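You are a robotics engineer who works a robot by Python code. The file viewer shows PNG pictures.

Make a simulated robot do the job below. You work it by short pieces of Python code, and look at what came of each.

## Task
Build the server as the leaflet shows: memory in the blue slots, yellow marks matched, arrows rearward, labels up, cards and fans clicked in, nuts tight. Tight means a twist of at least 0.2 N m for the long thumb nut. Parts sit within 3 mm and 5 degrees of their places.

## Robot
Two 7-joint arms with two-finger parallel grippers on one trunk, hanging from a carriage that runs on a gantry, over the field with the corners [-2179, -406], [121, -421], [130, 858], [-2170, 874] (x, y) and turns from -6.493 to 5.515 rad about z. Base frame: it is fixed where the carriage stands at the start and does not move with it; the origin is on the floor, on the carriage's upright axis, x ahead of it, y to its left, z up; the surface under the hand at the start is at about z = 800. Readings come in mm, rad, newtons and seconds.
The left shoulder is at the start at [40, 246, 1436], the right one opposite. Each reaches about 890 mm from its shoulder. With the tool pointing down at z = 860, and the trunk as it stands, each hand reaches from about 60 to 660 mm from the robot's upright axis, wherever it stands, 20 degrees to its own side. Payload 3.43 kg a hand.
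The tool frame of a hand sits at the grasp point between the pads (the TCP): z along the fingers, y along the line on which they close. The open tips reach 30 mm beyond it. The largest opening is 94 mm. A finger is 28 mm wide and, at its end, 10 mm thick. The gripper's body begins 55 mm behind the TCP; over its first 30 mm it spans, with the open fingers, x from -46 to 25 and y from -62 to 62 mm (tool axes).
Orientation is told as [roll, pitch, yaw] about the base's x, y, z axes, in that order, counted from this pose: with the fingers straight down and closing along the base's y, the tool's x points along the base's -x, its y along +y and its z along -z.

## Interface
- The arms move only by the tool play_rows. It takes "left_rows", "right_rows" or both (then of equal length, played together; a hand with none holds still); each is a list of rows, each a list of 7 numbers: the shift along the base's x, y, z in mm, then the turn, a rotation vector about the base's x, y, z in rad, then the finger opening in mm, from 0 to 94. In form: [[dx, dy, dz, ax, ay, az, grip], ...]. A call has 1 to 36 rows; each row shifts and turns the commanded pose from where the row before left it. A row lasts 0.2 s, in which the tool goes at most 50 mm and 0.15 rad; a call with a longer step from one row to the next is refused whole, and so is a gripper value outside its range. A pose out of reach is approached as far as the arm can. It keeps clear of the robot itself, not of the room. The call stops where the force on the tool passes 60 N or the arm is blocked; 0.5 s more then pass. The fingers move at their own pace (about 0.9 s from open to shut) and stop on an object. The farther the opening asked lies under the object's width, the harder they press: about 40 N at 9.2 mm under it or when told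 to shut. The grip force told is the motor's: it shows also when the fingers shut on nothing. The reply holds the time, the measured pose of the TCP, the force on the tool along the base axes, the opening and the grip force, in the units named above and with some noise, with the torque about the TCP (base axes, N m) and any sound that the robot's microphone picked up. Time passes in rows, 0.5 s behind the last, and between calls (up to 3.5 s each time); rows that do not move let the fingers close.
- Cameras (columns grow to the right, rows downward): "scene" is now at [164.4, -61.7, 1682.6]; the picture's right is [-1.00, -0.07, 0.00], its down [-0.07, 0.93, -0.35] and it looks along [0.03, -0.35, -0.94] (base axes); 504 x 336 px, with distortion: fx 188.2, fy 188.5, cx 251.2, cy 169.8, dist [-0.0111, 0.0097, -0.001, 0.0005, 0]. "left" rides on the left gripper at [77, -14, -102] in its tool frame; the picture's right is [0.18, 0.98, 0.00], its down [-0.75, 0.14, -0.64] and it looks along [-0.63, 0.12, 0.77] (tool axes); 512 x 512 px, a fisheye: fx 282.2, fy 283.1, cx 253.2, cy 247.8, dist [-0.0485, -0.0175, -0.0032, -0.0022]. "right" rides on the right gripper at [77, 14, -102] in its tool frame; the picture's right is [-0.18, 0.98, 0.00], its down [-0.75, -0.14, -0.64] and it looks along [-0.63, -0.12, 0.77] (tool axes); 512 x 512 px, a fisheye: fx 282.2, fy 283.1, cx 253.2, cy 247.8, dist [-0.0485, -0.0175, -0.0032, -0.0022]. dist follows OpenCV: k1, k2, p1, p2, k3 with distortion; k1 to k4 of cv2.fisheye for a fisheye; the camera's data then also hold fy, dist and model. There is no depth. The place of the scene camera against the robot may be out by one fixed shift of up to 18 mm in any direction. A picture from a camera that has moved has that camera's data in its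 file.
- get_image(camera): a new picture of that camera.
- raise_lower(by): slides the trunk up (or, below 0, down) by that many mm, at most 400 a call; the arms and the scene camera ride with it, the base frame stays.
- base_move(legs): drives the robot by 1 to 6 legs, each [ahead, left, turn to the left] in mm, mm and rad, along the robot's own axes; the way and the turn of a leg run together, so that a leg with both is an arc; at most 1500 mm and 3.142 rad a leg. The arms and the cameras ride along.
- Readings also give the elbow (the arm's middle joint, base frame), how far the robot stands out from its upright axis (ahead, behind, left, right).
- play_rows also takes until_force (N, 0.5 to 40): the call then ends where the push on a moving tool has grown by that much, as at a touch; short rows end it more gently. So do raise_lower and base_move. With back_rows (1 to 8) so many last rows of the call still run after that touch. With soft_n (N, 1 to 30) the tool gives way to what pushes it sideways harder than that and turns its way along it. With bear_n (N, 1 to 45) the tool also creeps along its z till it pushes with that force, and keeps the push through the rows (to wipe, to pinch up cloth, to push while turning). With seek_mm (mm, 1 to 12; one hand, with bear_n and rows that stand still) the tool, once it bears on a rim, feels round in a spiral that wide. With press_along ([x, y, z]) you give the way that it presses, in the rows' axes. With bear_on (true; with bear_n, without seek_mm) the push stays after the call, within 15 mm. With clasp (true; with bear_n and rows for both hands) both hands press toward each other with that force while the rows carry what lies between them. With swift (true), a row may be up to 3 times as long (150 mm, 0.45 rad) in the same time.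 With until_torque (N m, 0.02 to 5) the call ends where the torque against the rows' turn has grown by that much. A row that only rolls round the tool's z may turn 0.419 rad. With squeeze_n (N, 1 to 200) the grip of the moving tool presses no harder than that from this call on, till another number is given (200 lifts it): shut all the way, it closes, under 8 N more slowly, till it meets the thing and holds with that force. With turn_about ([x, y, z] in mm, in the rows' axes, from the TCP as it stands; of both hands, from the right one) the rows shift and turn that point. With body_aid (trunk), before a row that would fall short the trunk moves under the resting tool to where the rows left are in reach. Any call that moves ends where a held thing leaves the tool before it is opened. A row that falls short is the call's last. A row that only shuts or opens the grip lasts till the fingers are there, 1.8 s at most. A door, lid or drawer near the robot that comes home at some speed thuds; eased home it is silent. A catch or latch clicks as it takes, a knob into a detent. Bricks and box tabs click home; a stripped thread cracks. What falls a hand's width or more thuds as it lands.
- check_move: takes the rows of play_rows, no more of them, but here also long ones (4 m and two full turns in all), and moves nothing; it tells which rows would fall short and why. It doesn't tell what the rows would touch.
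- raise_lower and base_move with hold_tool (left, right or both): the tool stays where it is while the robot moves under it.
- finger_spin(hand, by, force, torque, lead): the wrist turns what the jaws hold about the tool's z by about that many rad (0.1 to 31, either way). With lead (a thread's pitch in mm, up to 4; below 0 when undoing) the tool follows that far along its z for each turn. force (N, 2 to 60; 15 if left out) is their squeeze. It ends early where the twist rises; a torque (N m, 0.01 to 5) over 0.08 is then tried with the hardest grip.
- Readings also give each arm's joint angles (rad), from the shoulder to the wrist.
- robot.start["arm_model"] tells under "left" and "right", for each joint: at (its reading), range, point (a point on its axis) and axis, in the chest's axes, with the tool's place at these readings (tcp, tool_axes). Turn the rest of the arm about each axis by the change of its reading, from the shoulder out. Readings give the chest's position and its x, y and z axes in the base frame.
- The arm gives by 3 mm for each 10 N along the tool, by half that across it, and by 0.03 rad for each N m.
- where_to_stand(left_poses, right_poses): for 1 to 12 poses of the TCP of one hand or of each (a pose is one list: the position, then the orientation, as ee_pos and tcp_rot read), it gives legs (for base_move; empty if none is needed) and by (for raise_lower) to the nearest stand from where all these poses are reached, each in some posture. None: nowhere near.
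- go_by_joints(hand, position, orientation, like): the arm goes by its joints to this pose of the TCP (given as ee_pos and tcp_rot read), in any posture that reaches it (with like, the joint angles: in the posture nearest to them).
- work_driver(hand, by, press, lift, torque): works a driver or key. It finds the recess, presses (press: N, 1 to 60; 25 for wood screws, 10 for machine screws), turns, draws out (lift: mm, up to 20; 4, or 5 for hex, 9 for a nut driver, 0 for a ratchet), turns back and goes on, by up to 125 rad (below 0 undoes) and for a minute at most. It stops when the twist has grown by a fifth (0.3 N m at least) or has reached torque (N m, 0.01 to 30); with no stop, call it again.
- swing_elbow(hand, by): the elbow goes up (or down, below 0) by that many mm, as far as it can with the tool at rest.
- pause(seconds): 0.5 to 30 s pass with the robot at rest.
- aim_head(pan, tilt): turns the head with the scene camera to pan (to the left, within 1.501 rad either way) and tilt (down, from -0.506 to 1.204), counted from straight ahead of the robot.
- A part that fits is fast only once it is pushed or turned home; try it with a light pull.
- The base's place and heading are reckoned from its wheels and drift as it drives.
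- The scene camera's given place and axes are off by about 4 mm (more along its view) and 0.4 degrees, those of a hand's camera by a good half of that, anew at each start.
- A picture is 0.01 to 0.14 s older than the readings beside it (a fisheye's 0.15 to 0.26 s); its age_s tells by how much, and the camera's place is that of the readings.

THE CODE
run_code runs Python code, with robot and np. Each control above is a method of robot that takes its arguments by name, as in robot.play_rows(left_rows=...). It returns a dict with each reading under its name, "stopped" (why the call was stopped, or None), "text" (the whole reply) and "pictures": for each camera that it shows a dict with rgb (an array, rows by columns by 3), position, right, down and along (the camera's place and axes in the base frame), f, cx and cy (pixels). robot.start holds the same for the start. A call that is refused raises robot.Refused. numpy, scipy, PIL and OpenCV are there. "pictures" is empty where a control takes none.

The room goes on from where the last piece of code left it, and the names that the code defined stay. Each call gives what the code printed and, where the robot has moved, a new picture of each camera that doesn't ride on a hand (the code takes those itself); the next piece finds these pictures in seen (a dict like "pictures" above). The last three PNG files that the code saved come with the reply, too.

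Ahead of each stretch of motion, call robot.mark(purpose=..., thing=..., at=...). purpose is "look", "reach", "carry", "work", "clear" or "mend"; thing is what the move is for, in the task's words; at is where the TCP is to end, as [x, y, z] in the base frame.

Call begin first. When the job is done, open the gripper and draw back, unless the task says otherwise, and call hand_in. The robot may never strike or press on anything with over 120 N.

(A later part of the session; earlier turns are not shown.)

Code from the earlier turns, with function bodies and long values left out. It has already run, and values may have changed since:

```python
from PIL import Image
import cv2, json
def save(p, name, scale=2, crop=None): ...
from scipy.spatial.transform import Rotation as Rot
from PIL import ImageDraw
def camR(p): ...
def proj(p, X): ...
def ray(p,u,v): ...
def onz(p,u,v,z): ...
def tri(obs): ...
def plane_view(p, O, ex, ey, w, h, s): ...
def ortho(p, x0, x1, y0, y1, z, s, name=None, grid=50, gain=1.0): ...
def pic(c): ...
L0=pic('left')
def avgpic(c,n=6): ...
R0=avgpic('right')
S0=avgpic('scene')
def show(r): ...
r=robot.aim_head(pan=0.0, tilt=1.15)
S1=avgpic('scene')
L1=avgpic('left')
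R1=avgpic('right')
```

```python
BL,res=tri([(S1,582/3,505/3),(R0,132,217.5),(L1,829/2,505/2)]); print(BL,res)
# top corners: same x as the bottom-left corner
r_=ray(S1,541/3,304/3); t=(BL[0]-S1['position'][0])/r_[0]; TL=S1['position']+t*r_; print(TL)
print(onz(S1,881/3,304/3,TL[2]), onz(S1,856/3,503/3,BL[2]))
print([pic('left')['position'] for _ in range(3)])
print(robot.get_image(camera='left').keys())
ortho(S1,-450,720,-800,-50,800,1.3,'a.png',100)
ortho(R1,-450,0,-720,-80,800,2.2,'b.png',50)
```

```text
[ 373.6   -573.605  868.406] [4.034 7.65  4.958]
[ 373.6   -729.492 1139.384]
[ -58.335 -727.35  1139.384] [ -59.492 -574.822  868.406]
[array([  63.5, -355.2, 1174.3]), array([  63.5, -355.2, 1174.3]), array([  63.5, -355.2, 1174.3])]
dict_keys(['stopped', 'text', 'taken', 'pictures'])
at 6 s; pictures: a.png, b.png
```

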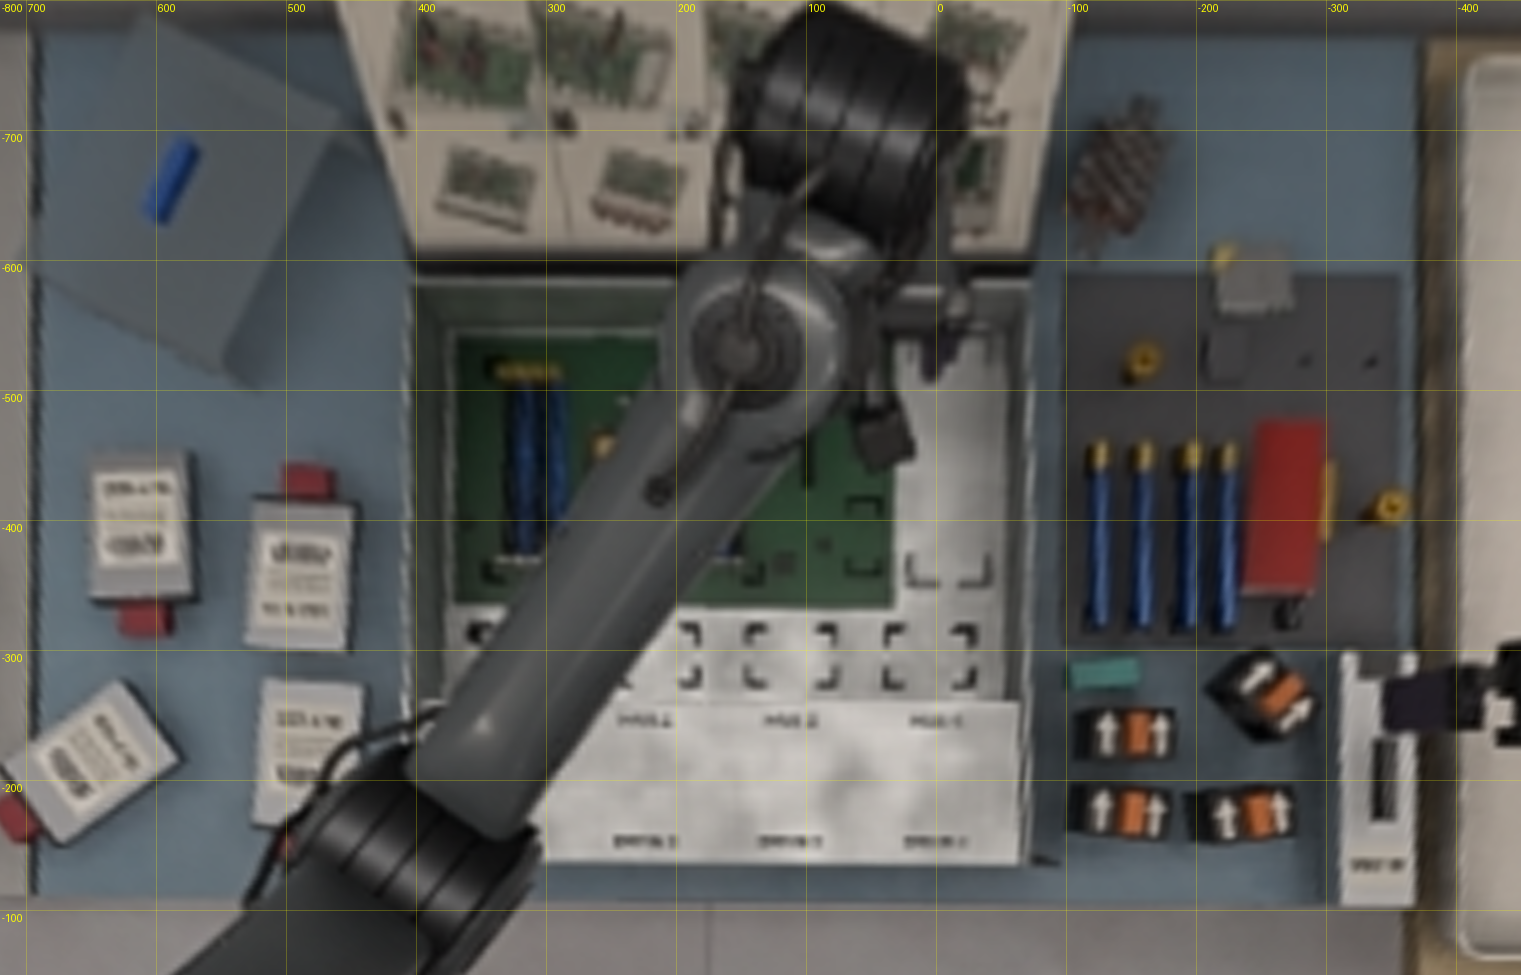

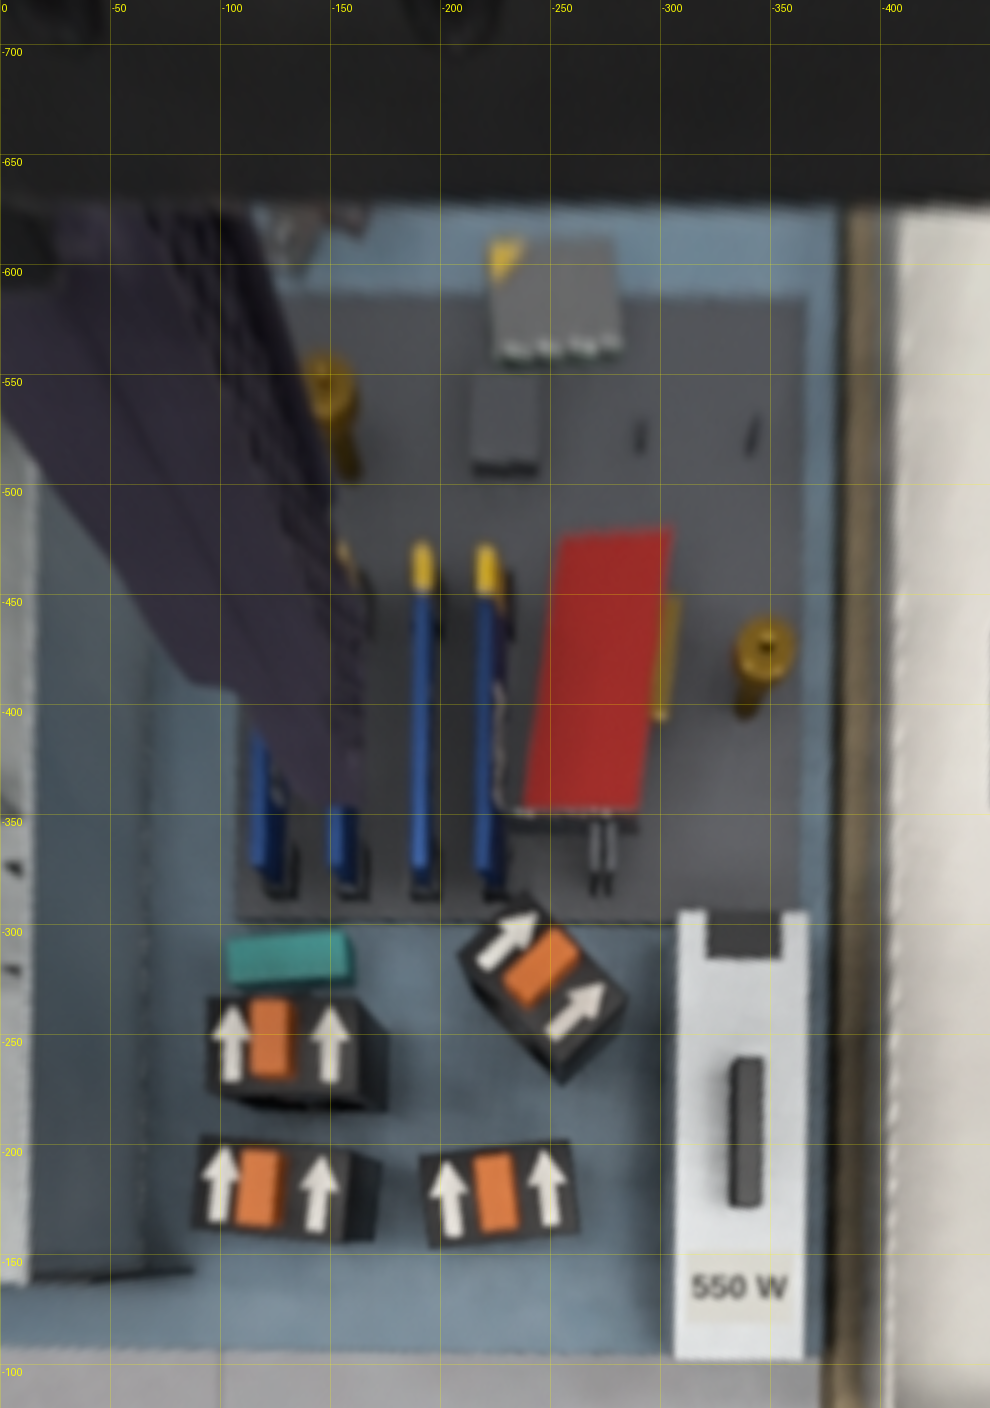

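```python
RD=np.diag([-1.,1,-1])
def rpy2R(rpy): return Rot.from_euler('xyz',rpy).as_matrix()@RD
def R2rpy(R): return Rot.from_matrix(R@RD).as_euler('xyz')
def Rv(v): return Rot.from_rotvec(np.asarray(v,float)).as_matrix()
def Rx(d): return Rv([np.radians(d),0,0])
def Ry(d): return Rv([0,np.radians(d),0])
def Rz(d): return Rv([0,0,np.radians(d)])
def down(yaw): return Rz(yaw)@RD     # yaw in degrees; -90 = camera towards the robot
ST={}
def upd(r):
    global last
    last=r
    for h in ('left','right'):
        if h+'_ee_pos' in r:
            ST[h]=dict(p=np.array(r[h+'_ee_pos'],float),R=rpy2R(r[h+'_tcp_rot']),w=r[h+'_grip_width'],q=np.array(r[h+'_joint angles']))
    return r
upd(r)
GR={'left':94.,'right':94.}
CAMT={'left':(np.array([77,-14,-102.]),np.array([[0.18,0.98,0],[-0.75,0.14,-0.64],[-0.63,0.12,0.77]]).T),
      'right':(np.array([77,14,-102.]),np.array([[-0.18,0.98,0],[-0.75,-0.14,-0.64],[-0.63,-0.12,0.77]]).T)}
for h,P in (('left',L1),('right',R1)):
    print(h, ST[h]['R'].T@(P['position']-ST[h]['p']), '\n', (ST[h]['R'].T@camR(P)).T)
for h,P in (('left',L0),('right',R0)):
    Rr=rpy2R(robot.start[h+'_tcp_rot']); print(h, Rr.T@(P['position']-np.array(robot.start[h+'_ee_pos'])), '\n', (Rr.T@camR(P)).T)
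def simcam(h,p,R):
    P=dict(L1 if h=='left' else R1); c,M=CAMT[h]; U,_,V=np.linalg.svd(M); M=U@V
    P['position']=np.asarray(p,float)+R@c; W=R@M
    P['right'],P['down'],P['along']=W[:,0],W[:,1],W[:,2]
    return P
LO=np.array([373.6,-729.5,1139.4]); LEX=np.array([-1.,0,0]); LEY=(BL-TL)/np.linalg.norm(BL-TL)
def simleaf(p,R):
    P=simcam('left',p,R); I=Image.fromarray(L1['rgb']).convert('RGB'); D=ImageDraw.Draw(I)
    for a in np.linspace(0,433,5):
        D.line([tuple(x) for x in proj(P,[LO+a*LEX+b*LEY for b in np.linspace(35,312,20)])],fill=(255,0,0))
    for b in np.linspace(35,312,4):
        D.line([tuple(x) for x in proj(P,[LO+a*LEX+b*LEY for a in np.linspace(0,433,20)])],fill=(255,0,0))
    return I
C=Image.new('RGB',(1536,512))
for i,(p,a) in enumerate([([150,-540,1060],32),([160,-590,1130],58),([160,-540,1130],52)]):
    C.paste(simleaf(p,Rx(-a)@down(-90+10.5)),(512*i,0))
C.save('a.png')
```

```text
left [  76.248  -12.318 -103.112] 
 [[ 0.185  0.983  0.001]
 [-0.754  0.143 -0.641]
 [-0.63   0.117  0.768]]
right [  78.543   13.246 -101.005] 
 [[-0.185  0.983 -0.   ]
 [-0.754 -0.142 -0.641]
 [-0.63  -0.118  0.768]]
left [  75.587  -12.471 -102.325] 
 [[ 0.184  0.983  0.002]
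 [-0.754  0.142 -0.642]
 [-0.631  0.117  0.767]]
right [  78.798   14.593 -102.323] 
 [[-0.183  0.983 -0.   ]
 [-0.755 -0.141 -0.64 ]
 [-0.629 -0.117  0.768]]
at 6 s; pictures: a.png
```

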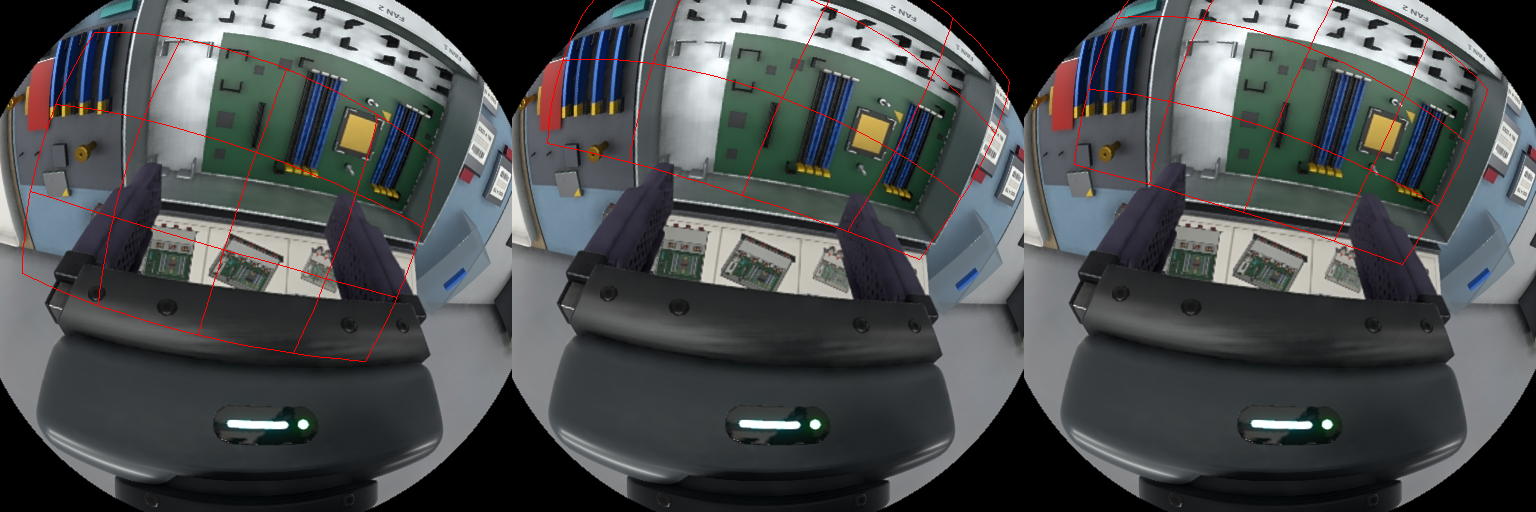

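```python
def mkrows(h,wps,vmax=42.,wmax=0.135,ease=True,n=None,start=None,blend=0):
    """wps: list of (p,R,grip); returns rows through them (grip is that of the segment's end)"""
    p0,R0_=(ST[h]['p'],ST[h]['R']) if start is None else start
    P=[np.array(p0,float)];Rs=[R0_];G=[GR[h]]
    for p,R,g in wps:
        P.append(P[-1] if p is None else np.array(p,float)); Rs.append(Rs[-1] if R is None else R); G.append(G[-1] if g is None else g)
    T=[max(np.linalg.norm(P[i+1]-P[i])/vmax,np.linalg.norm(Rot.from_matrix(Rs[i+1]@Rs[i].T).as_rotvec())/wmax,1e-3) for i in range(len(wps))]
    cum=np.r_[0,np.cumsum(T)]; tot=cum[-1]
    def at(s):
        i=min(np.searchsorted(cum,s,side='right')-1,len(T)-1); f=(s-cum[i])/T[i]
        return P[i]+f*(P[i+1]-P[i]), Rv(f*Rot.from_matrix(Rs[i+1]@Rs[i].T).as_rotvec())@Rs[i], G[i+1]
    if n is None: n=max(1,int(np.ceil(tot+(1.0 if ease and tot>0.5 else 0))))
    w=np.ones(n)
    if ease and n>=3: w[0]=0.55; w[-1]=0.45
    S=np.cumsum(w)/w.sum()*tot
    rows=[]; pp,RR=P[0],Rs[0]
    for s in S:
        p,R,g=at(min(s,tot))
        rows.append([*(p-pp),*Rot.from_matrix(R@RR.T).as_rotvec(),float(g)]); pp,RR=p,R
    return [[float(x) for x in r_] for r_ in rows]
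def brief(r,h):
    s=ST[h]; e=np.degrees(R2rpy(s['R']))
    print(f"{h} t={r['clock']} p={s['p']} rpy={np.round(e,2)} w={s['w']} gf={r[h+'_gripper_force']} F={r[h+'_wrist_force']} T={r[h+'_wrist_torque']} q={np.round(s['q'],2)} stop={r['stopped']}")
    known=('clock','left_','right_','trunk travel','robot x','stands out','chest ','head pan')
    ex=[l for l in r['text'].split('\n') if not l.startswith(known)]
    if ex: print('   >>',' | '.join(ex))
def play(h,rows,**k):
    r=None
    for i in range(0,len(rows),36):
        r=upd(robot.play_rows(**{h+'_rows':rows[i:i+36]},**k)); 
        if r['stopped']: break
    GR[h]=rows[-1][6]; brief(r,h); return r
def go(h,wps,vmax=42.,wmax=0.135,n=None,**k):
    return play(h,mkrows(h,wps,vmax,wmax,n=n),**k)
def chk(h,wps,start=None):
    rows=mkrows(h,wps,start=start)
    if len(rows)>36: rows=mkrows(h,wps,n=36,start=start)
    r=robot.check_move(**{h+'_rows':rows}); print(r['text']); return r
wp=[([165,-590,1115],Rx(-50)@down(-97),94)]
r=chk('left',wp)
print(r.keys())
simleaf(wp[0][0],wp[0][1]).save('a.png')
```

```text
every row is in reach
dict_keys(['stopped', 'text', 'every row is in reach', 'pictures'])
at 6 s; pictures: scene, a.png
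```

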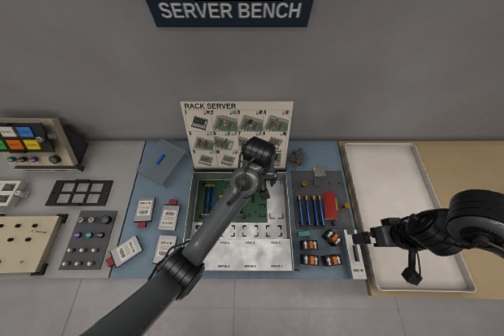

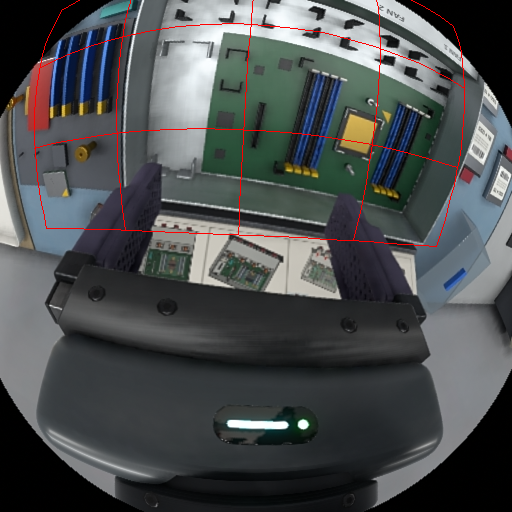

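```python
wp=[([165,-590,1118],Rx(-53)@down(-97),94)]
robot.mark(purpose='look', thing='the leaflet', at=wp[0][0])
r=go('left',wp)
L2=avgpic('left',10); S2=avgpic('scene')
im=plane_view(L2,LO-10*LEX-10*LEY,LEX,LEY,455,335,3.4)
Image.fromarray(im).save('a.png'); save(L2,'l.png',2)
```

```text
left t=8.4 p=[ 162.9 -592.2 1118.3] rpy=[   9.05  -52.6  -101.47] w=93.9 gf=0.1 F=[0.7, -0.1, -0.2] T=[0.03, 0.03, -0.01] q=[ 0.6   0.32 -0.96  1.69  0.28 -1.23  0.61] stop=None
   >> left joints allow a turn about the tool's z of: [6.109, -1.92]
at 8 s; pictures: scene, a.png, l.png
```

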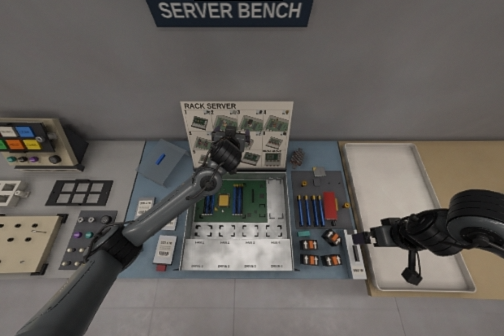

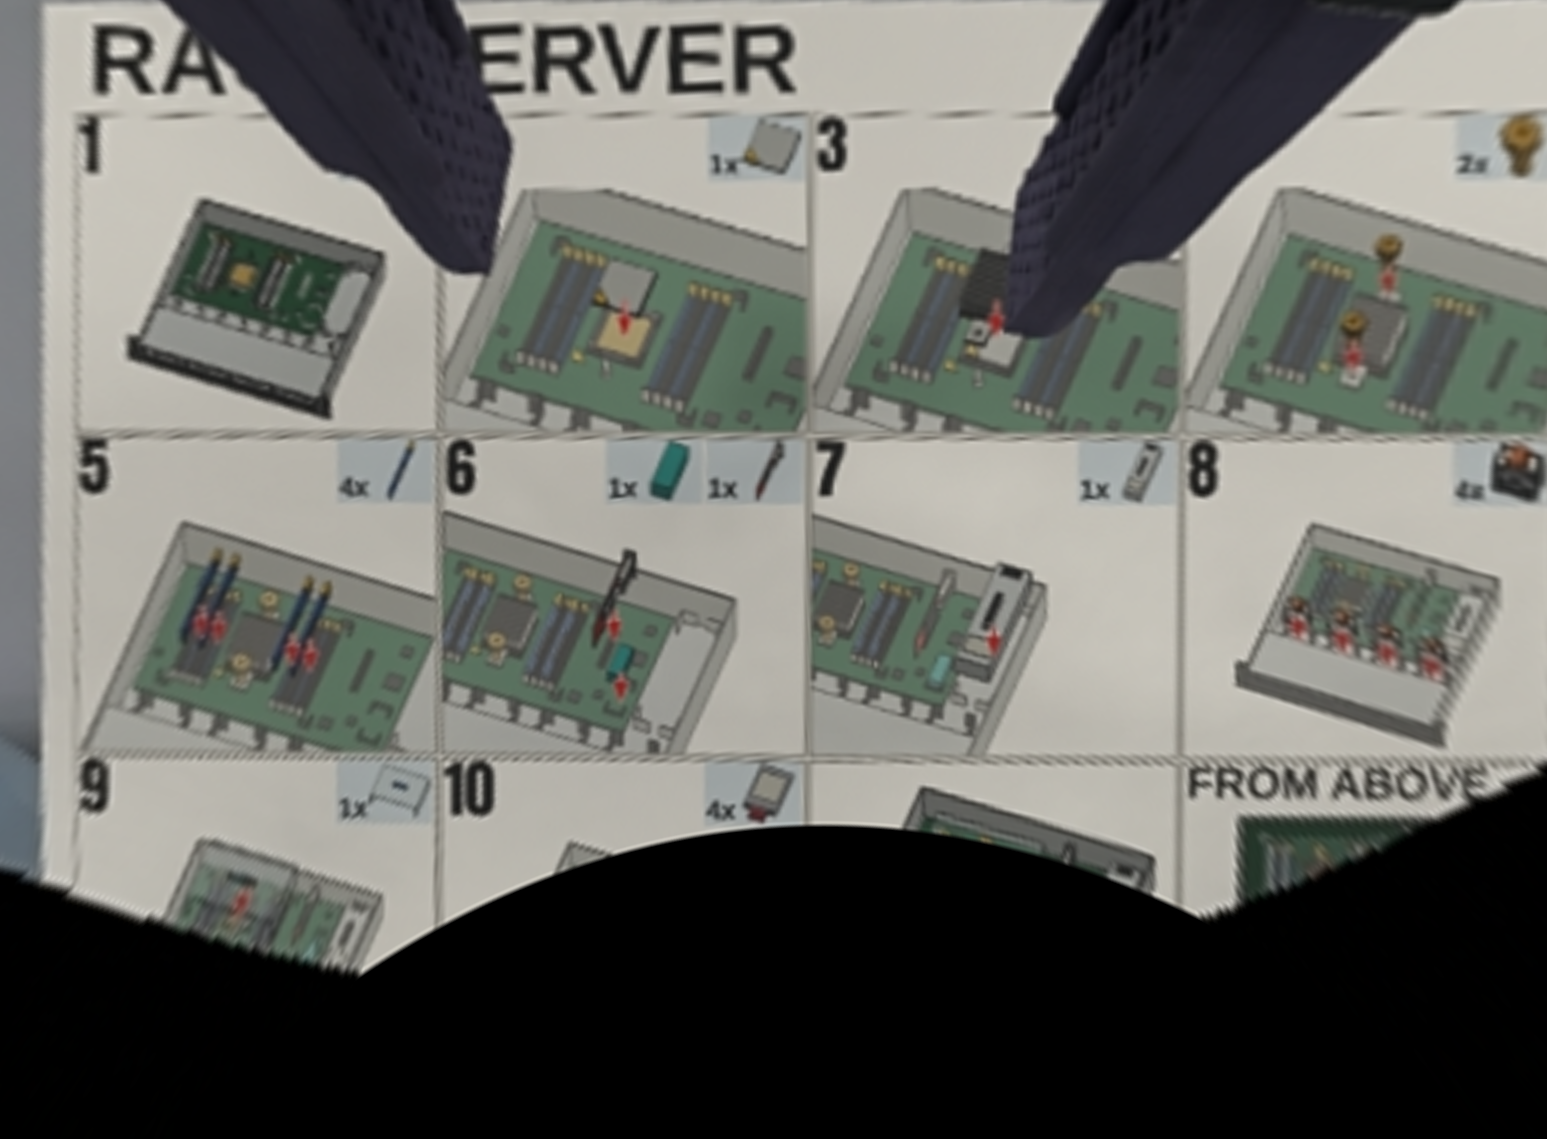

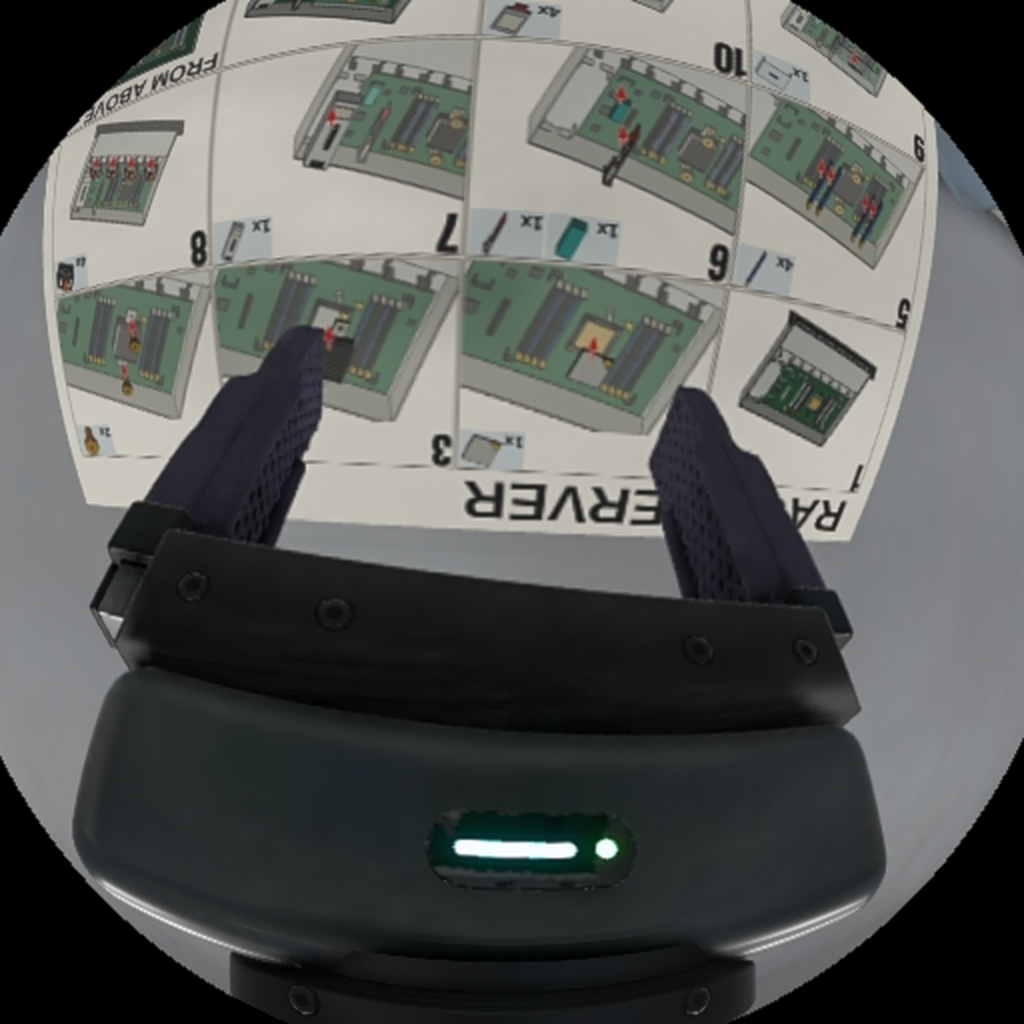

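```python
def leaf(P,a0,b0,w,h,s,name):
    im=plane_view(P,LO+a0*LEX+b0*LEY,LEX,LEY,w,h,s); Image.fromarray(im).save(name)
leaf(L2,115,115,225,100,7,'a.png')
leaf(L1,100,205,350,120,4.4,'b.png')
ortho(L1,-380,0,-680,-280,805,3.5,'c.png',50)
```

```text
at 8 s; pictures: a.png, b.png, c.png
```

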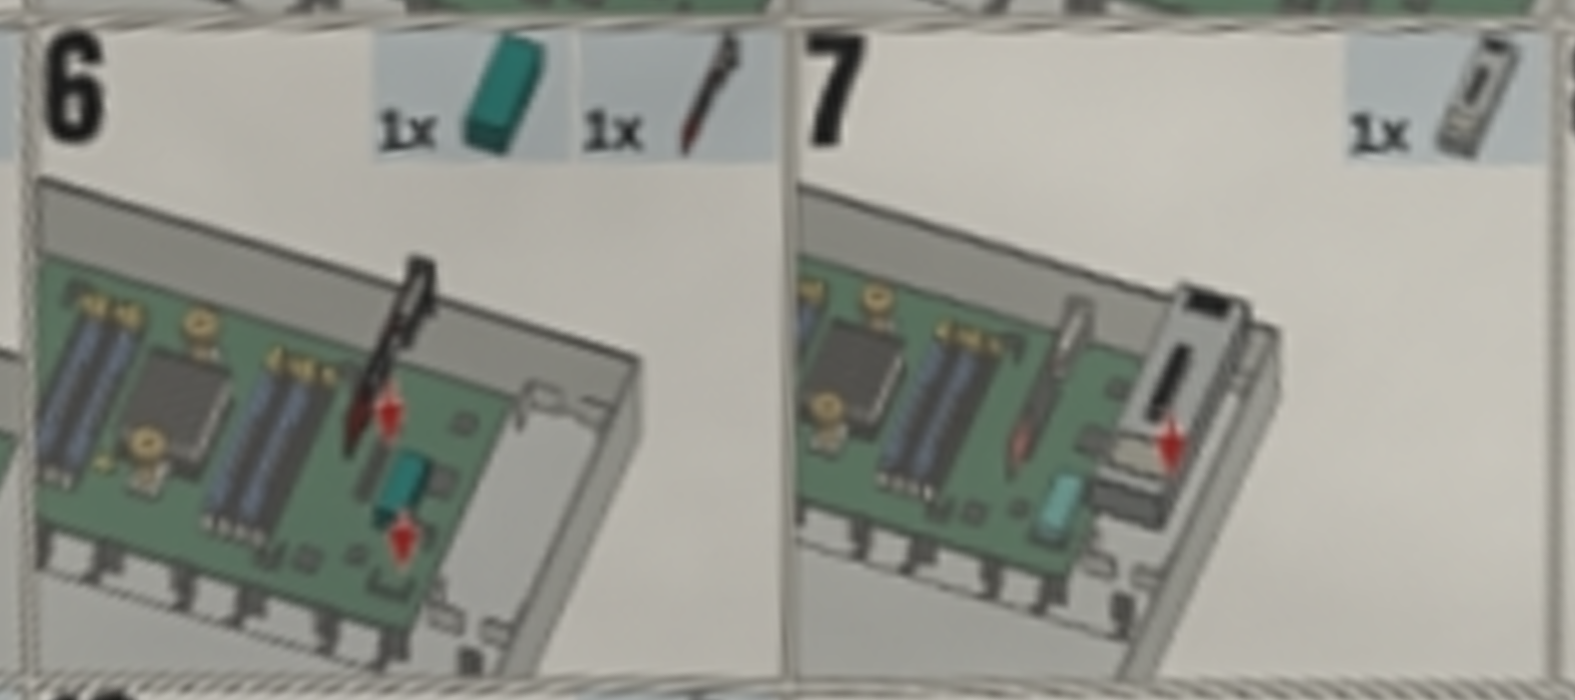

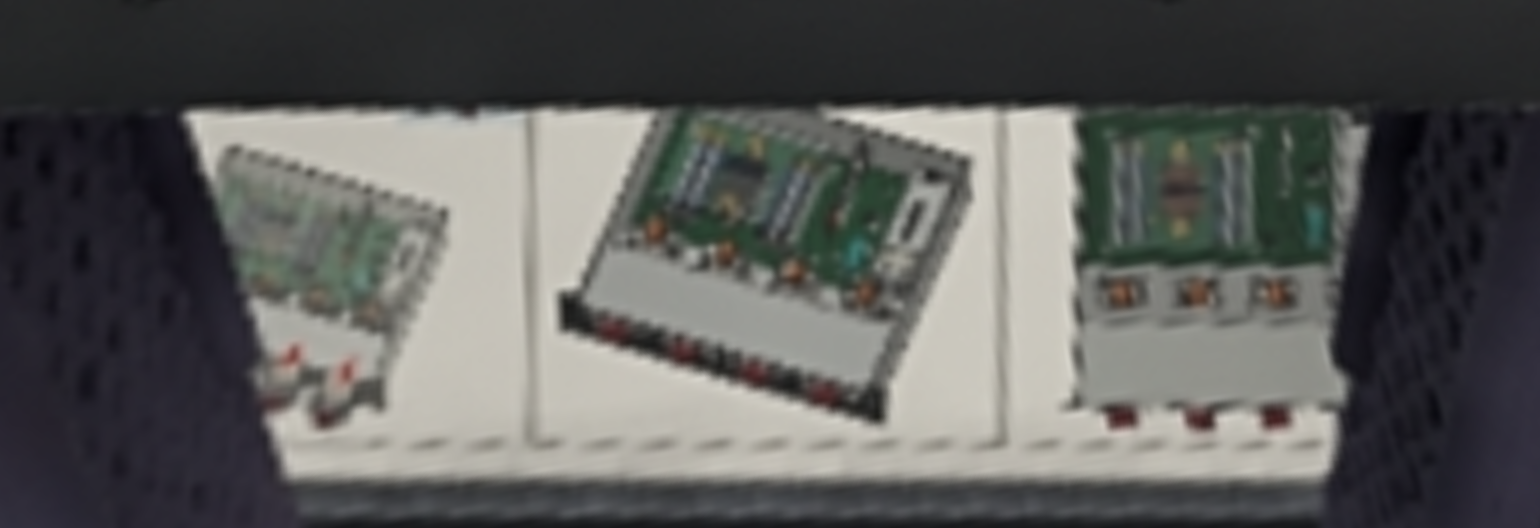

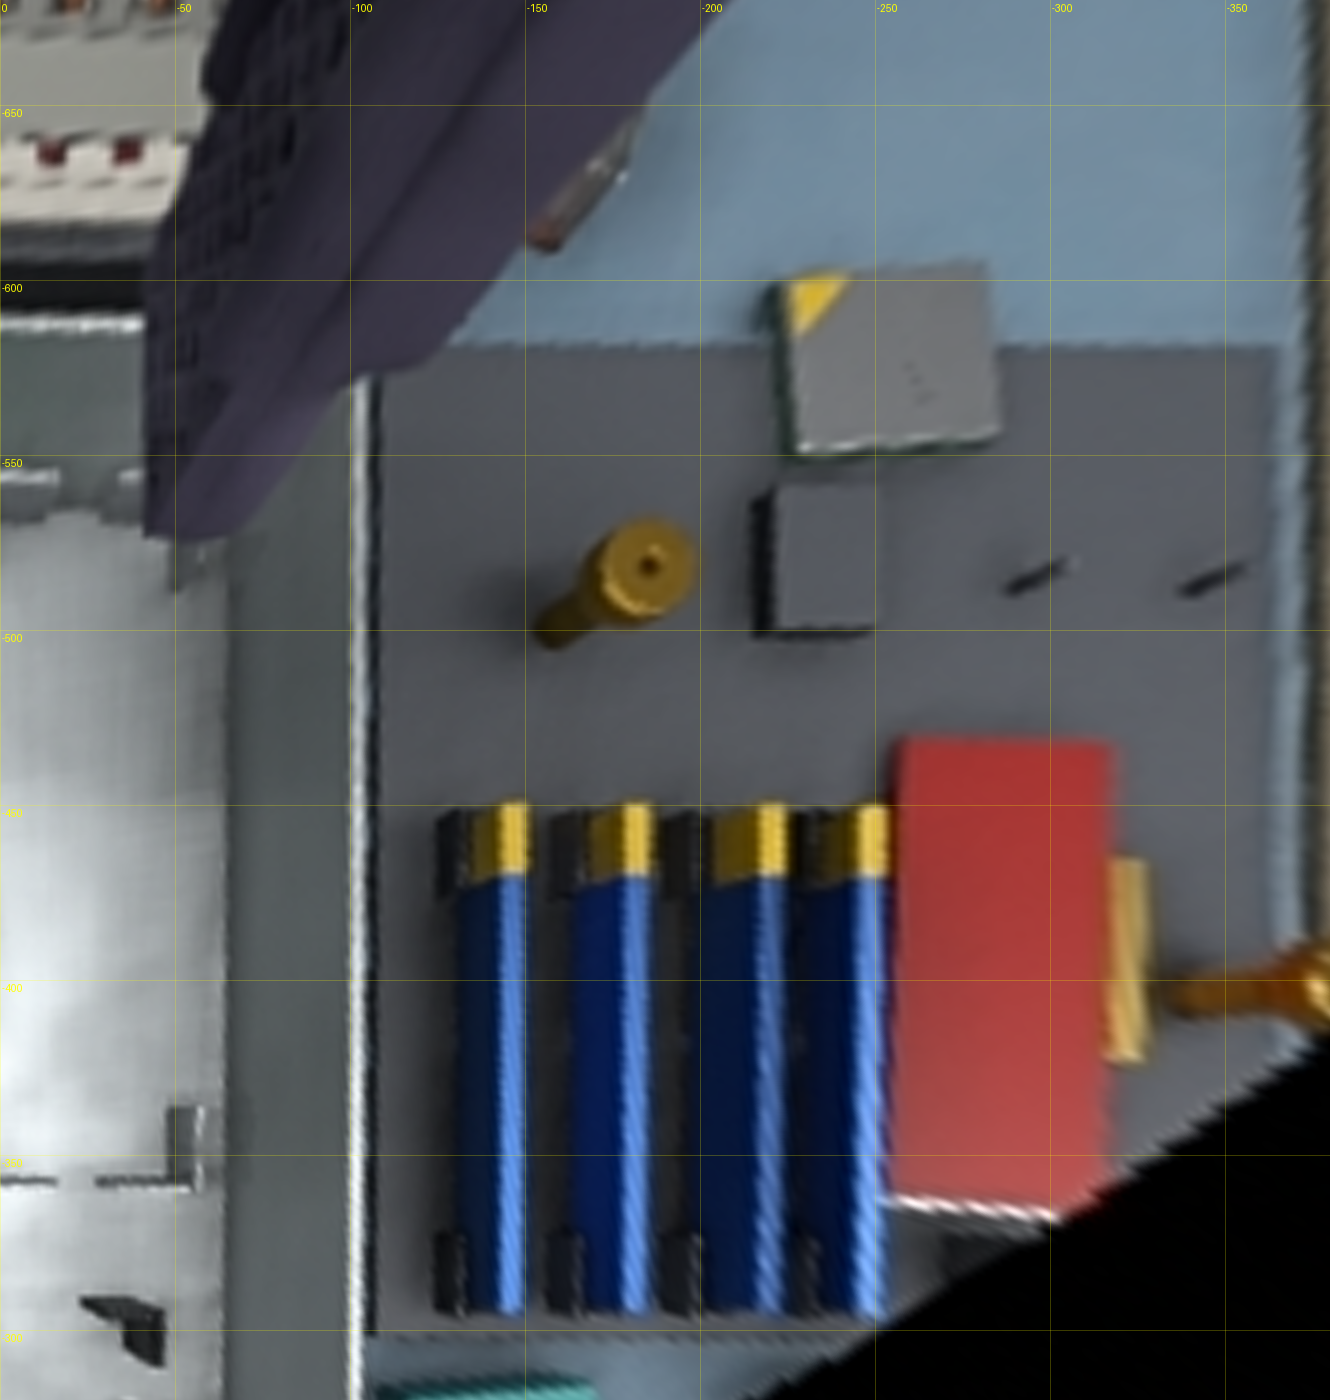

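```python
def Oinv(x1,y0,s,z): return lambda u,v: np.array([x1-u/s,y0+v/s,z])
fL=Oinv(0,-680,3.5,805); fR=Oinv(0,-720,2.2,800)
def tri2(*pp):
    obs=[(P,*proj(P,X)[0]) for P,X in pp]; return tri(obs)
for n,a,b in [('cpu y corner',(787,280),(488,240)),('cpu rr',(988,262),(612,237)),('cpu fr',(1001,430),(622,345)),('cpu fl',(797,446),(497,354)),
              ('nut1 top',(648,566),(324,384)),('nut1 bot',(553,635),(351,472)),('ped fl',(775,630),(472,461)),('ped fr',(874,627),(539,463)),
              ('card rl',(900,738),(560,538)),('card rr',(1114,745),(673,527)),('card conn f',(1143,1060),(667,720)),('card conn r',(1146,860),(682,596)),('dimm3 top rear',(773,804),(421,543)),('dimm3 top front',(764,1316),(419,868)),
              ('pin1 base',(1008,592),(639,455)),('pin2 base',(1182,594),(750,456))]:
    print(n,tri2((L1,fL(*a)),(R1,fR(*b))))
print(ST)
for yaw in (-180,-90,0,90):
    print(yaw); chk('right',[([-250,-560,950],down(yaw),70),([-250,-575,835],None,70)]) if yaw!=90 else None
```

```text
cpu y corner (array([-222.372, -598.196,  809.588]), array([1.172, 1.172]))
cpu rr (array([-277.809, -601.712,  809.52 ]), array([0.302, 0.302]))
cpu fr (array([-282.324, -554.799,  808.587]), array([0.337, 0.337]))
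cpu fl (array([-226.412, -551.707,  806.959]), array([0.22, 0.22]))
nut1 top (array([-159.499, -501.666,  843.837]), array([0.588, 0.588]))
nut1 bot (array([-160.01 , -500.493,  803.577]), array([1.502, 1.502]))
ped fl (array([-215.744, -497.477,  813.363]), array([0.851, 0.851]))
ped fr (array([-245.154, -498.977,  811.054]), array([0.586, 0.586]))
card rl (array([-254.499, -468.329,  808.416]), array([0.312, 0.312]))
card rr (array([-303.129, -463.037,  820.365]), array([0.672, 0.672]))
card conn f (array([-299.928, -375.359,  829.939]), array([0.35, 0.35]))
card conn r (array([-306.533, -430.231,  825.1  ]), array([0.339, 0.339]))
dimm3 top rear (array([-197.281, -442.902,  836.643]), array([0.913, 0.913]))
dimm3 top front (array([-195.965, -309.257,  835.497]), array([1.328, 1.328]))
pin1 base (array([-290.429, -511.691,  802.138]), array([0.352, 0.352]))
pin2 base (array([-340.612, -511.198,  802.095]), array([0.286, 0.286]))
{'left': {'p': array([ 162.9, -592.2, 1118.3]), 'R': array([[ 0.121,  0.993, -0.002],
       [ 0.595, -0.074, -0.8  ],
       [-0.794,  0.096, -0.6  ]]), 'w': 93.9, 'q': array([ 0.595,  0.323, -0.96 ,  1.686,  0.284, -1.225,  0.606])}, 'right': {'p': array([-271.9, -238. , 1092.4]), 'R': array([[ 0.003,  1.   , -0.002],
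       [ 1.   , -0.003, -0.001],
       [-0.001, -0.002, -1.   ]]), 'w': 93.9, 'q': array([ 0.22 ,  1.475, -0.48 ,  2.381, -1.459, -0.253,  2.4  ])}}
-180
right hand would fall short: row 9, 10, 11 (row 9: joint 5, 7 at its end (1 is at the shoulder); short by 26.0 mm and 0.122 rad; the last pose is in reach with the trunk moved by -150.0 mm; with body_aid the robot looks for a place from which the rows are in reach)
-90
right hand would fall short: row 12, 13 (row 12: joint 3 at its end (1 is at the shoulder); short by 10.0 mm and 0.0 rad; the last pose is in reach with the trunk moved by -150.0 mm; with body_aid the robot looks for a place from which the rows are in reach)
0
right hand would fall short: row 15, 16 (row 15: joint 3 at its end (1 is at the shoulder); short by 7.0 mm and 0.0 rad; the last pose is in reach with the trunk moved by -150.0 mm; with body_aid the robot looks for a place from which the rows are in reach)
90
at 8 s; pictures: scene
```

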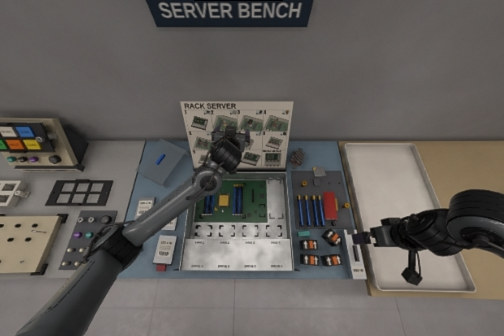

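```python
from scipy.optimize import least_squares
AM=robot.start['arm_model']
def chest(r=None):
    r=r or last
    return np.array(r['chest position'],float), np.array(r['chest axes'],float).T
def fk(h,q,ch=None):
    m=AM[h]; cp,cR=ch or chest()
    R=np.eye(3); t=np.zeros(3); pts=[]
    for i in range(7):
        a=np.array(m['axis'][i]); a=a/np.linalg.norm(a); pt=np.array(m['point'][i])
        pts.append(cp+cR@(R@pt+t))
        Ri=Rv(a*(q[i]-m['at'][i])); t=R@(pt-Ri@pt)+t; R=R@Ri
    return cp+cR@(R@np.array(m['tcp'])+t), cR@R@np.array(m['tool_axes']).T, np.array(pts)
for h in ST: print(h, fk(h,ST[h]['q'])[0], ST[h]['p'], fk(h,ST[h]['q'])[2][3], last[h+'_elbow'])
def ik(h,p,R,q0,ch=None,wm=3.0):
    rg=np.array(AM[h]['range']); mid=rg.mean(1); half=(rg[:,1]-rg[:,0])/2
    def f(q):
        pp,RR,pts=fk(h,q,ch)
        return np.r_[pp-p,200*Rot.from_matrix(RR@R.T).as_rotvec(),wm*((q-mid)/half)**3]
    s=least_squares(f,np.clip(q0,rg[:,0]+1e-3,rg[:,1]-1e-3),bounds=(rg[:,0],rg[:,1]),max_nfev=60)
    e=np.linalg.norm(s.fun[:6]); return s.x,e,np.min(np.minimum(s.x-rg[:,0],rg[:,1]-s.x)),fk(h,s.x,ch)[2]
poses={'cpu-180':([-252,-577,835],-177),'cpu-90':([-252,-577,835],-87),'sock-90':([228,-436,845],-90),'sock0':([228,-436,845],0),'hs':([-135,-660,845],-115),'nut2':([-338,-395,860],-90),'dimm':([304,-437,850],-90),'psu':([-330,-200,880],-90),'fan':([-130,-180,880],-90),'fan1':([315,-290,890],-90)}
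cR=chest()[1]
for cp in ([106,29,1300],[106,-30,1350],[106,-30,1290]):
    print(cp)
    for n,(p,y) in poses.items():
        q,e,m,pts=ik('right',np.array(p,float),down(y),np.array([0.8,0.5,0,1.2,0,-1.5,0.]),(np.array(cp,float),cR))
        print('  ',n,np.round(q,2),round(e,1),round(m,2),np.round(pts[3]))
```

```text
left [ 163.013 -592.556 1118.526] [ 162.9 -592.2 1118.3] [ 434.661 -211.413 1173.234] [436.8, -212.6, 1174.4]
right [-271.667 -238.857 1092.316] [-271.9 -238.  1092.4] [-476.186  -45.854 1396.41 ] [-475.9, -42.6, 1394.1]
[106, 29, 1300]
   cpu-180 [ 0.65  0.07  0.07  0.94  0.65 -1.59  0.76] 0.0 0.41 [-168. -238. 1049.]
   cpu-90 [ 0.67  0.19  0.22  0.86 -0.86 -1.56  0.51] 0.0 0.45 [-212. -240. 1060.]
   sock-90 [ 0.42 -0.34 -0.64  1.15 -0.01 -1.68  0.72] 0.1 0.06 [  -9. -162. 1025.]
   sock0 [ 0.42 -0.34 -0.64  1.14 -0.02 -1.68 -0.84] 0.1 0.06 [  -9. -162. 1025.]
   hs [ 1.03 -0.01 -0.01  0.3  -0.03 -1.33  0.47] 0.4 0.26 [-139. -317. 1153.]
   nut2 [ 0.1   0.14  0.35  1.73  0.31 -1.89 -0.66] 0.0 0.12 [-198.  -73.  971.]
   dimm [ 0.87 -0.4  -0.9   0.65 -1.2  -1.08  2.08] 24.5 0.0 [  14. -254. 1120.]
   psu [-0.42  0.07  0.45  2.25  0.64 -1.97 -0.99] 0.1 0.04 [-176.  101.  981.]
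   fan [-0.52  0.55 -0.46  2.47  0.78 -1.83 -0.09] 0.1 0.04 [-304.  114. 1029.]
   fan1 [ 0.29 -0.37 -1.07  1.38  0.3  -1.85  0.81] 0.1 0.03 [   9. -114. 1012.]
[106, -30, 1350]
   cpu-180 [ 0.42  0.06  0.12  1.15  0.52 -1.58  0.86] 0.0 0.43 [-165. -235. 1054.]
   cpu-90 [ 0.44  0.15  0.27  1.09 -0.79 -1.55  0.42] 0.0 0.45 [-200. -239. 1061.]
   sock-90 [ 0.29 -0.27 -0.73  1.23 -0.14 -1.62  0.9 ] 0.1 0.13 [ -30. -182. 1049.]
   sock0 [ 0.29 -0.27 -0.72  1.23 -0.16 -1.62 -0.65] 0.1 0.13 [ -30. -183. 1049.]
   hs [ 0.8   0.11 -0.13  0.59 -0.75 -1.32  1.18] 0.0 0.51 [-175. -332. 1137.]
   nut2 [-0.06  0.09  0.36  1.78  0.51 -1.78 -0.86] 0.0 0.23 [-182.  -79. 1012.]
   dimm [ 0.45 -0.4  -0.77  0.94 -0.47 -1.49  1.31] 8.6 0.0 [  11. -221. 1086.]
   psu [-0.51 -0.07  0.49  2.21  0.88 -1.8  -1.33] 0.0 0.21 [-131.   74. 1041.]
   fan [-0.74  0.48 -0.48  2.42  0.93 -1.56 -0.27] 0.1 0.09 [-282.  119. 1105.]
   fan1 [ 0.17 -0.31 -1.15  1.41  0.18 -1.76  0.99] 0.1 0.09 [ -10. -136. 1043.]
[106, -30, 1290]
   cpu-180 [ 0.4   0.11  0.07  1.34  0.42 -1.76  0.99] 0.0 0.25 [-182. -228.  992.]
   cpu-90 [ 0.4   0.11  0.08  1.34  0.39 -1.76 -0.56] 0.0 0.25 [-181. -228.  992.]
   sock-90 [ 0.32 -0.26 -0.85  1.37  0.34 -1.79  0.54] 0.1 0.14 [ -30. -190.  992.]
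   sock0 [ 0.32 -0.26 -0.84  1.37  0.33 -1.79 -1.02] 0.1 0.14 [ -30. -189.  992.]
   hs [ 0.75  0.06  0.07  0.82 -0.89 -1.58  1.23] 0.0 0.43 [-164. -323. 1065.]
   nut2 [-0.05  0.12  0.39  1.92  0.36 -1.94 -0.73] 0.1 0.06 [-193.  -82.  954.]
   dimm [ 0.37 -0.4  -0.83  1.18  0.03 -1.69  0.87] 11.0 0.0 [  13. -200. 1016.]
   psu [-0.56  0.01  0.5   2.37  0.76 -1.97 -1.15] 0.1 0.04 [-159.   89.  989.]
   fan [-0.09  0.94 -1.23  2.51  1.47 -1.8  -0.1 ] 20.9 0.0 [-397.  -58. 1067.]
   fan1 [ 0.23 -0.32 -1.19  1.52  0.29 -1.92  0.93] 0.1 0.08 [  -5. -153.  989.]
at 8 s; pictures: none, as the robot has not moved
```

```python
poses={'cpu-180':([-252,-577,835],-177),'cpu-90':([-252,-577,835],-87),'sock-90':([228,-436,845],-90),'sockhi':([228,-436,980],-90),'hs':([-135,-660,845],-115),'nut2':([-338,-395,860],-90),'dimm':([304,-437,850],-90),'dimmhi':([304,-437,960],-90),'psu':([-330,-200,880],-90),'psuhi':([-330,-200,1000],-90),'fan':([-130,-180,880],-90),'fanhi':([-130,-180,990],-90),'fan1':([315,-290,890],-90),'fan1hi':([315,-290,990],-90)}
for cp,hd in (([115,-50,1436],-72),([115,-20,1380],-72),([115,-50,1436],-60),([115,20,1380],-60),([115,-90,1436],-80)):
    out=[]
    for n,(p,y) in poses.items():
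        q,e,m,pts=ik('right',np.array(p,float),down(y),np.array([0.6,0.5,0,1.2,0,-1.5,0.]),(np.array(cp,float),Rz(hd)))
        out.append(f"{n}:{e:.0f}/{m:.2f}/{pts[3][2]:.0f}")
    print(cp,hd,' '.join(out))
RP=[[*p,0,0,np.radians(y)] for n,(p,y) in poses.items() if n in('cpu-180','sock-90','hs','nut2','dimm','dimmhi','psu','fan','fanhi','fan1','fan1hi')]
print(robot.where_to_stand(right_poses=RP)['text'])
```

```text
[115, -50, 1436] -72 cpu-180:0/0.59/1111 cpu-90:0/0.65/1119 sock-90:0/0.39/1111 sockhi:0/0.16/1106 hs:0/0.68/1150 nut2:0/0.30/1096 dimm:0/0.26/1141 dimmhi:0/0.23/1124 psu:0/0.01/1113 psuhi:0/0.07/1143 fan:0/0.29/1291 fanhi:13/0.00/1228 fan1:0/0.29/1105 fan1hi:0/0.14/1108
[115, -20, 1380] -72 cpu-180:0/0.45/1061 cpu-90:0/0.46/1063 sock-90:0/0.32/1052 sockhi:0/0.02/1060 hs:0/0.56/1101 nut2:0/0.30/1041 dimm:0/0.21/1082 dimmhi:0/0.14/1081 psu:0/0.06/1065 psuhi:5/0.00/1062 fan:0/0.12/1233 fanhi:60/0.00/1162 fan1:0/0.27/1052 fan1hi:0/0.00/1059
[115, -50, 1436] -60 cpu-180:0/0.44/1105 cpu-90:0/0.60/1108 sock-90:0/0.45/1099 sockhi:0/0.14/1099 hs:0/0.65/1124 nut2:0/0.25/1097 dimm:0/0.37/1114 dimmhi:0/0.22/1109 psu:0/0.07/1109 psuhi:0/0.00/1145 fan:8/0.00/1281 fanhi:28/0.00/1250 fan1:0/0.38/1098 fan1hi:0/0.12/1101
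[115, 20, 1380] -60 cpu-180:0/0.46/1064 cpu-90:0/0.46/1064 sock-90:0/0.38/1047 sockhi:0/0.00/1054 hs:0/0.54/1096 nut2:0/0.31/1041 dimm:0/0.31/1067 dimmhi:0/0.11/1070 psu:0/0.04/1056 psuhi:8/0.00/1050 fan:14/0.00/1132 fanhi:55/0.00/1160 fan1:0/0.25/1047 fan1hi:3/0.00/1050
[115, -90, 1436] -80 cpu-180:0/0.55/1107 cpu-90:0/0.63/1115 sock-90:0/0.34/1111 sockhi:0/0.16/1107 hs:0/0.65/1145 nut2:0/0.28/1097 dimm:0/0.17/1142 dimmhi:0/0.17/1126 psu:0/0.00/1113 psuhi:0/0.11/1150 fan:0/0.29/1282 fanhi:15/0.00/1235 fan1:0/0.24/1108 fan1hi:0/0.15/1110
legs: [[75.0, -75.0, 0.0], [0.0, 0.0, 1.047]]
by: 0.0
at 8 s; pictures: scene
```

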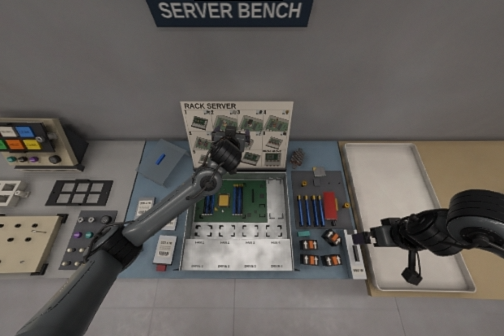

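```python
LOG=[]
def snap(h,n=8):
    P=avgpic(h,n); P['tcp']=ST[h]['p'].copy(); P['R']=ST[h]['R'].copy(); P['w']=ST[h]['w']; P['h']=h; LOG.append(P); return P
L2['tcp']=ST['left']['p'].copy(); L2['R']=ST['left']['R'].copy()
wp=[([235,-470,975],Rx(-6)@down(-92),94)]
c=chk('left',wp)
if 'every row' in c['text']:
    robot.mark(purpose='look', thing='the socket and the memory slots', at=wp[0][0])
    r=go('left',wp)
    L3=snap('left'); save(L3,'l.png',2)
    ortho(L3,60,380,-560,-250,812,4,'a.png',20)
    leaf(L3,-10,205,460,125,3.4,'b.png')
```

```text
every row is in reach
left t=10.4 p=[ 236.2 -469.7  974.7] rpy=[  0.23  -5.96 -91.79] w=93.9 gf=0.1 F=[0.2, -0.1, 0.4] T=[-0.01, 0.0, -0.02] q=[ 0.19 -0.03 -0.26  1.62 -0.06 -1.71  0.29] stop=None
   >> left joints allow a turn about the tool's z of: [2.967, -3.84]
at 10 s; pictures: scene, l.png, a.png, b.png
```

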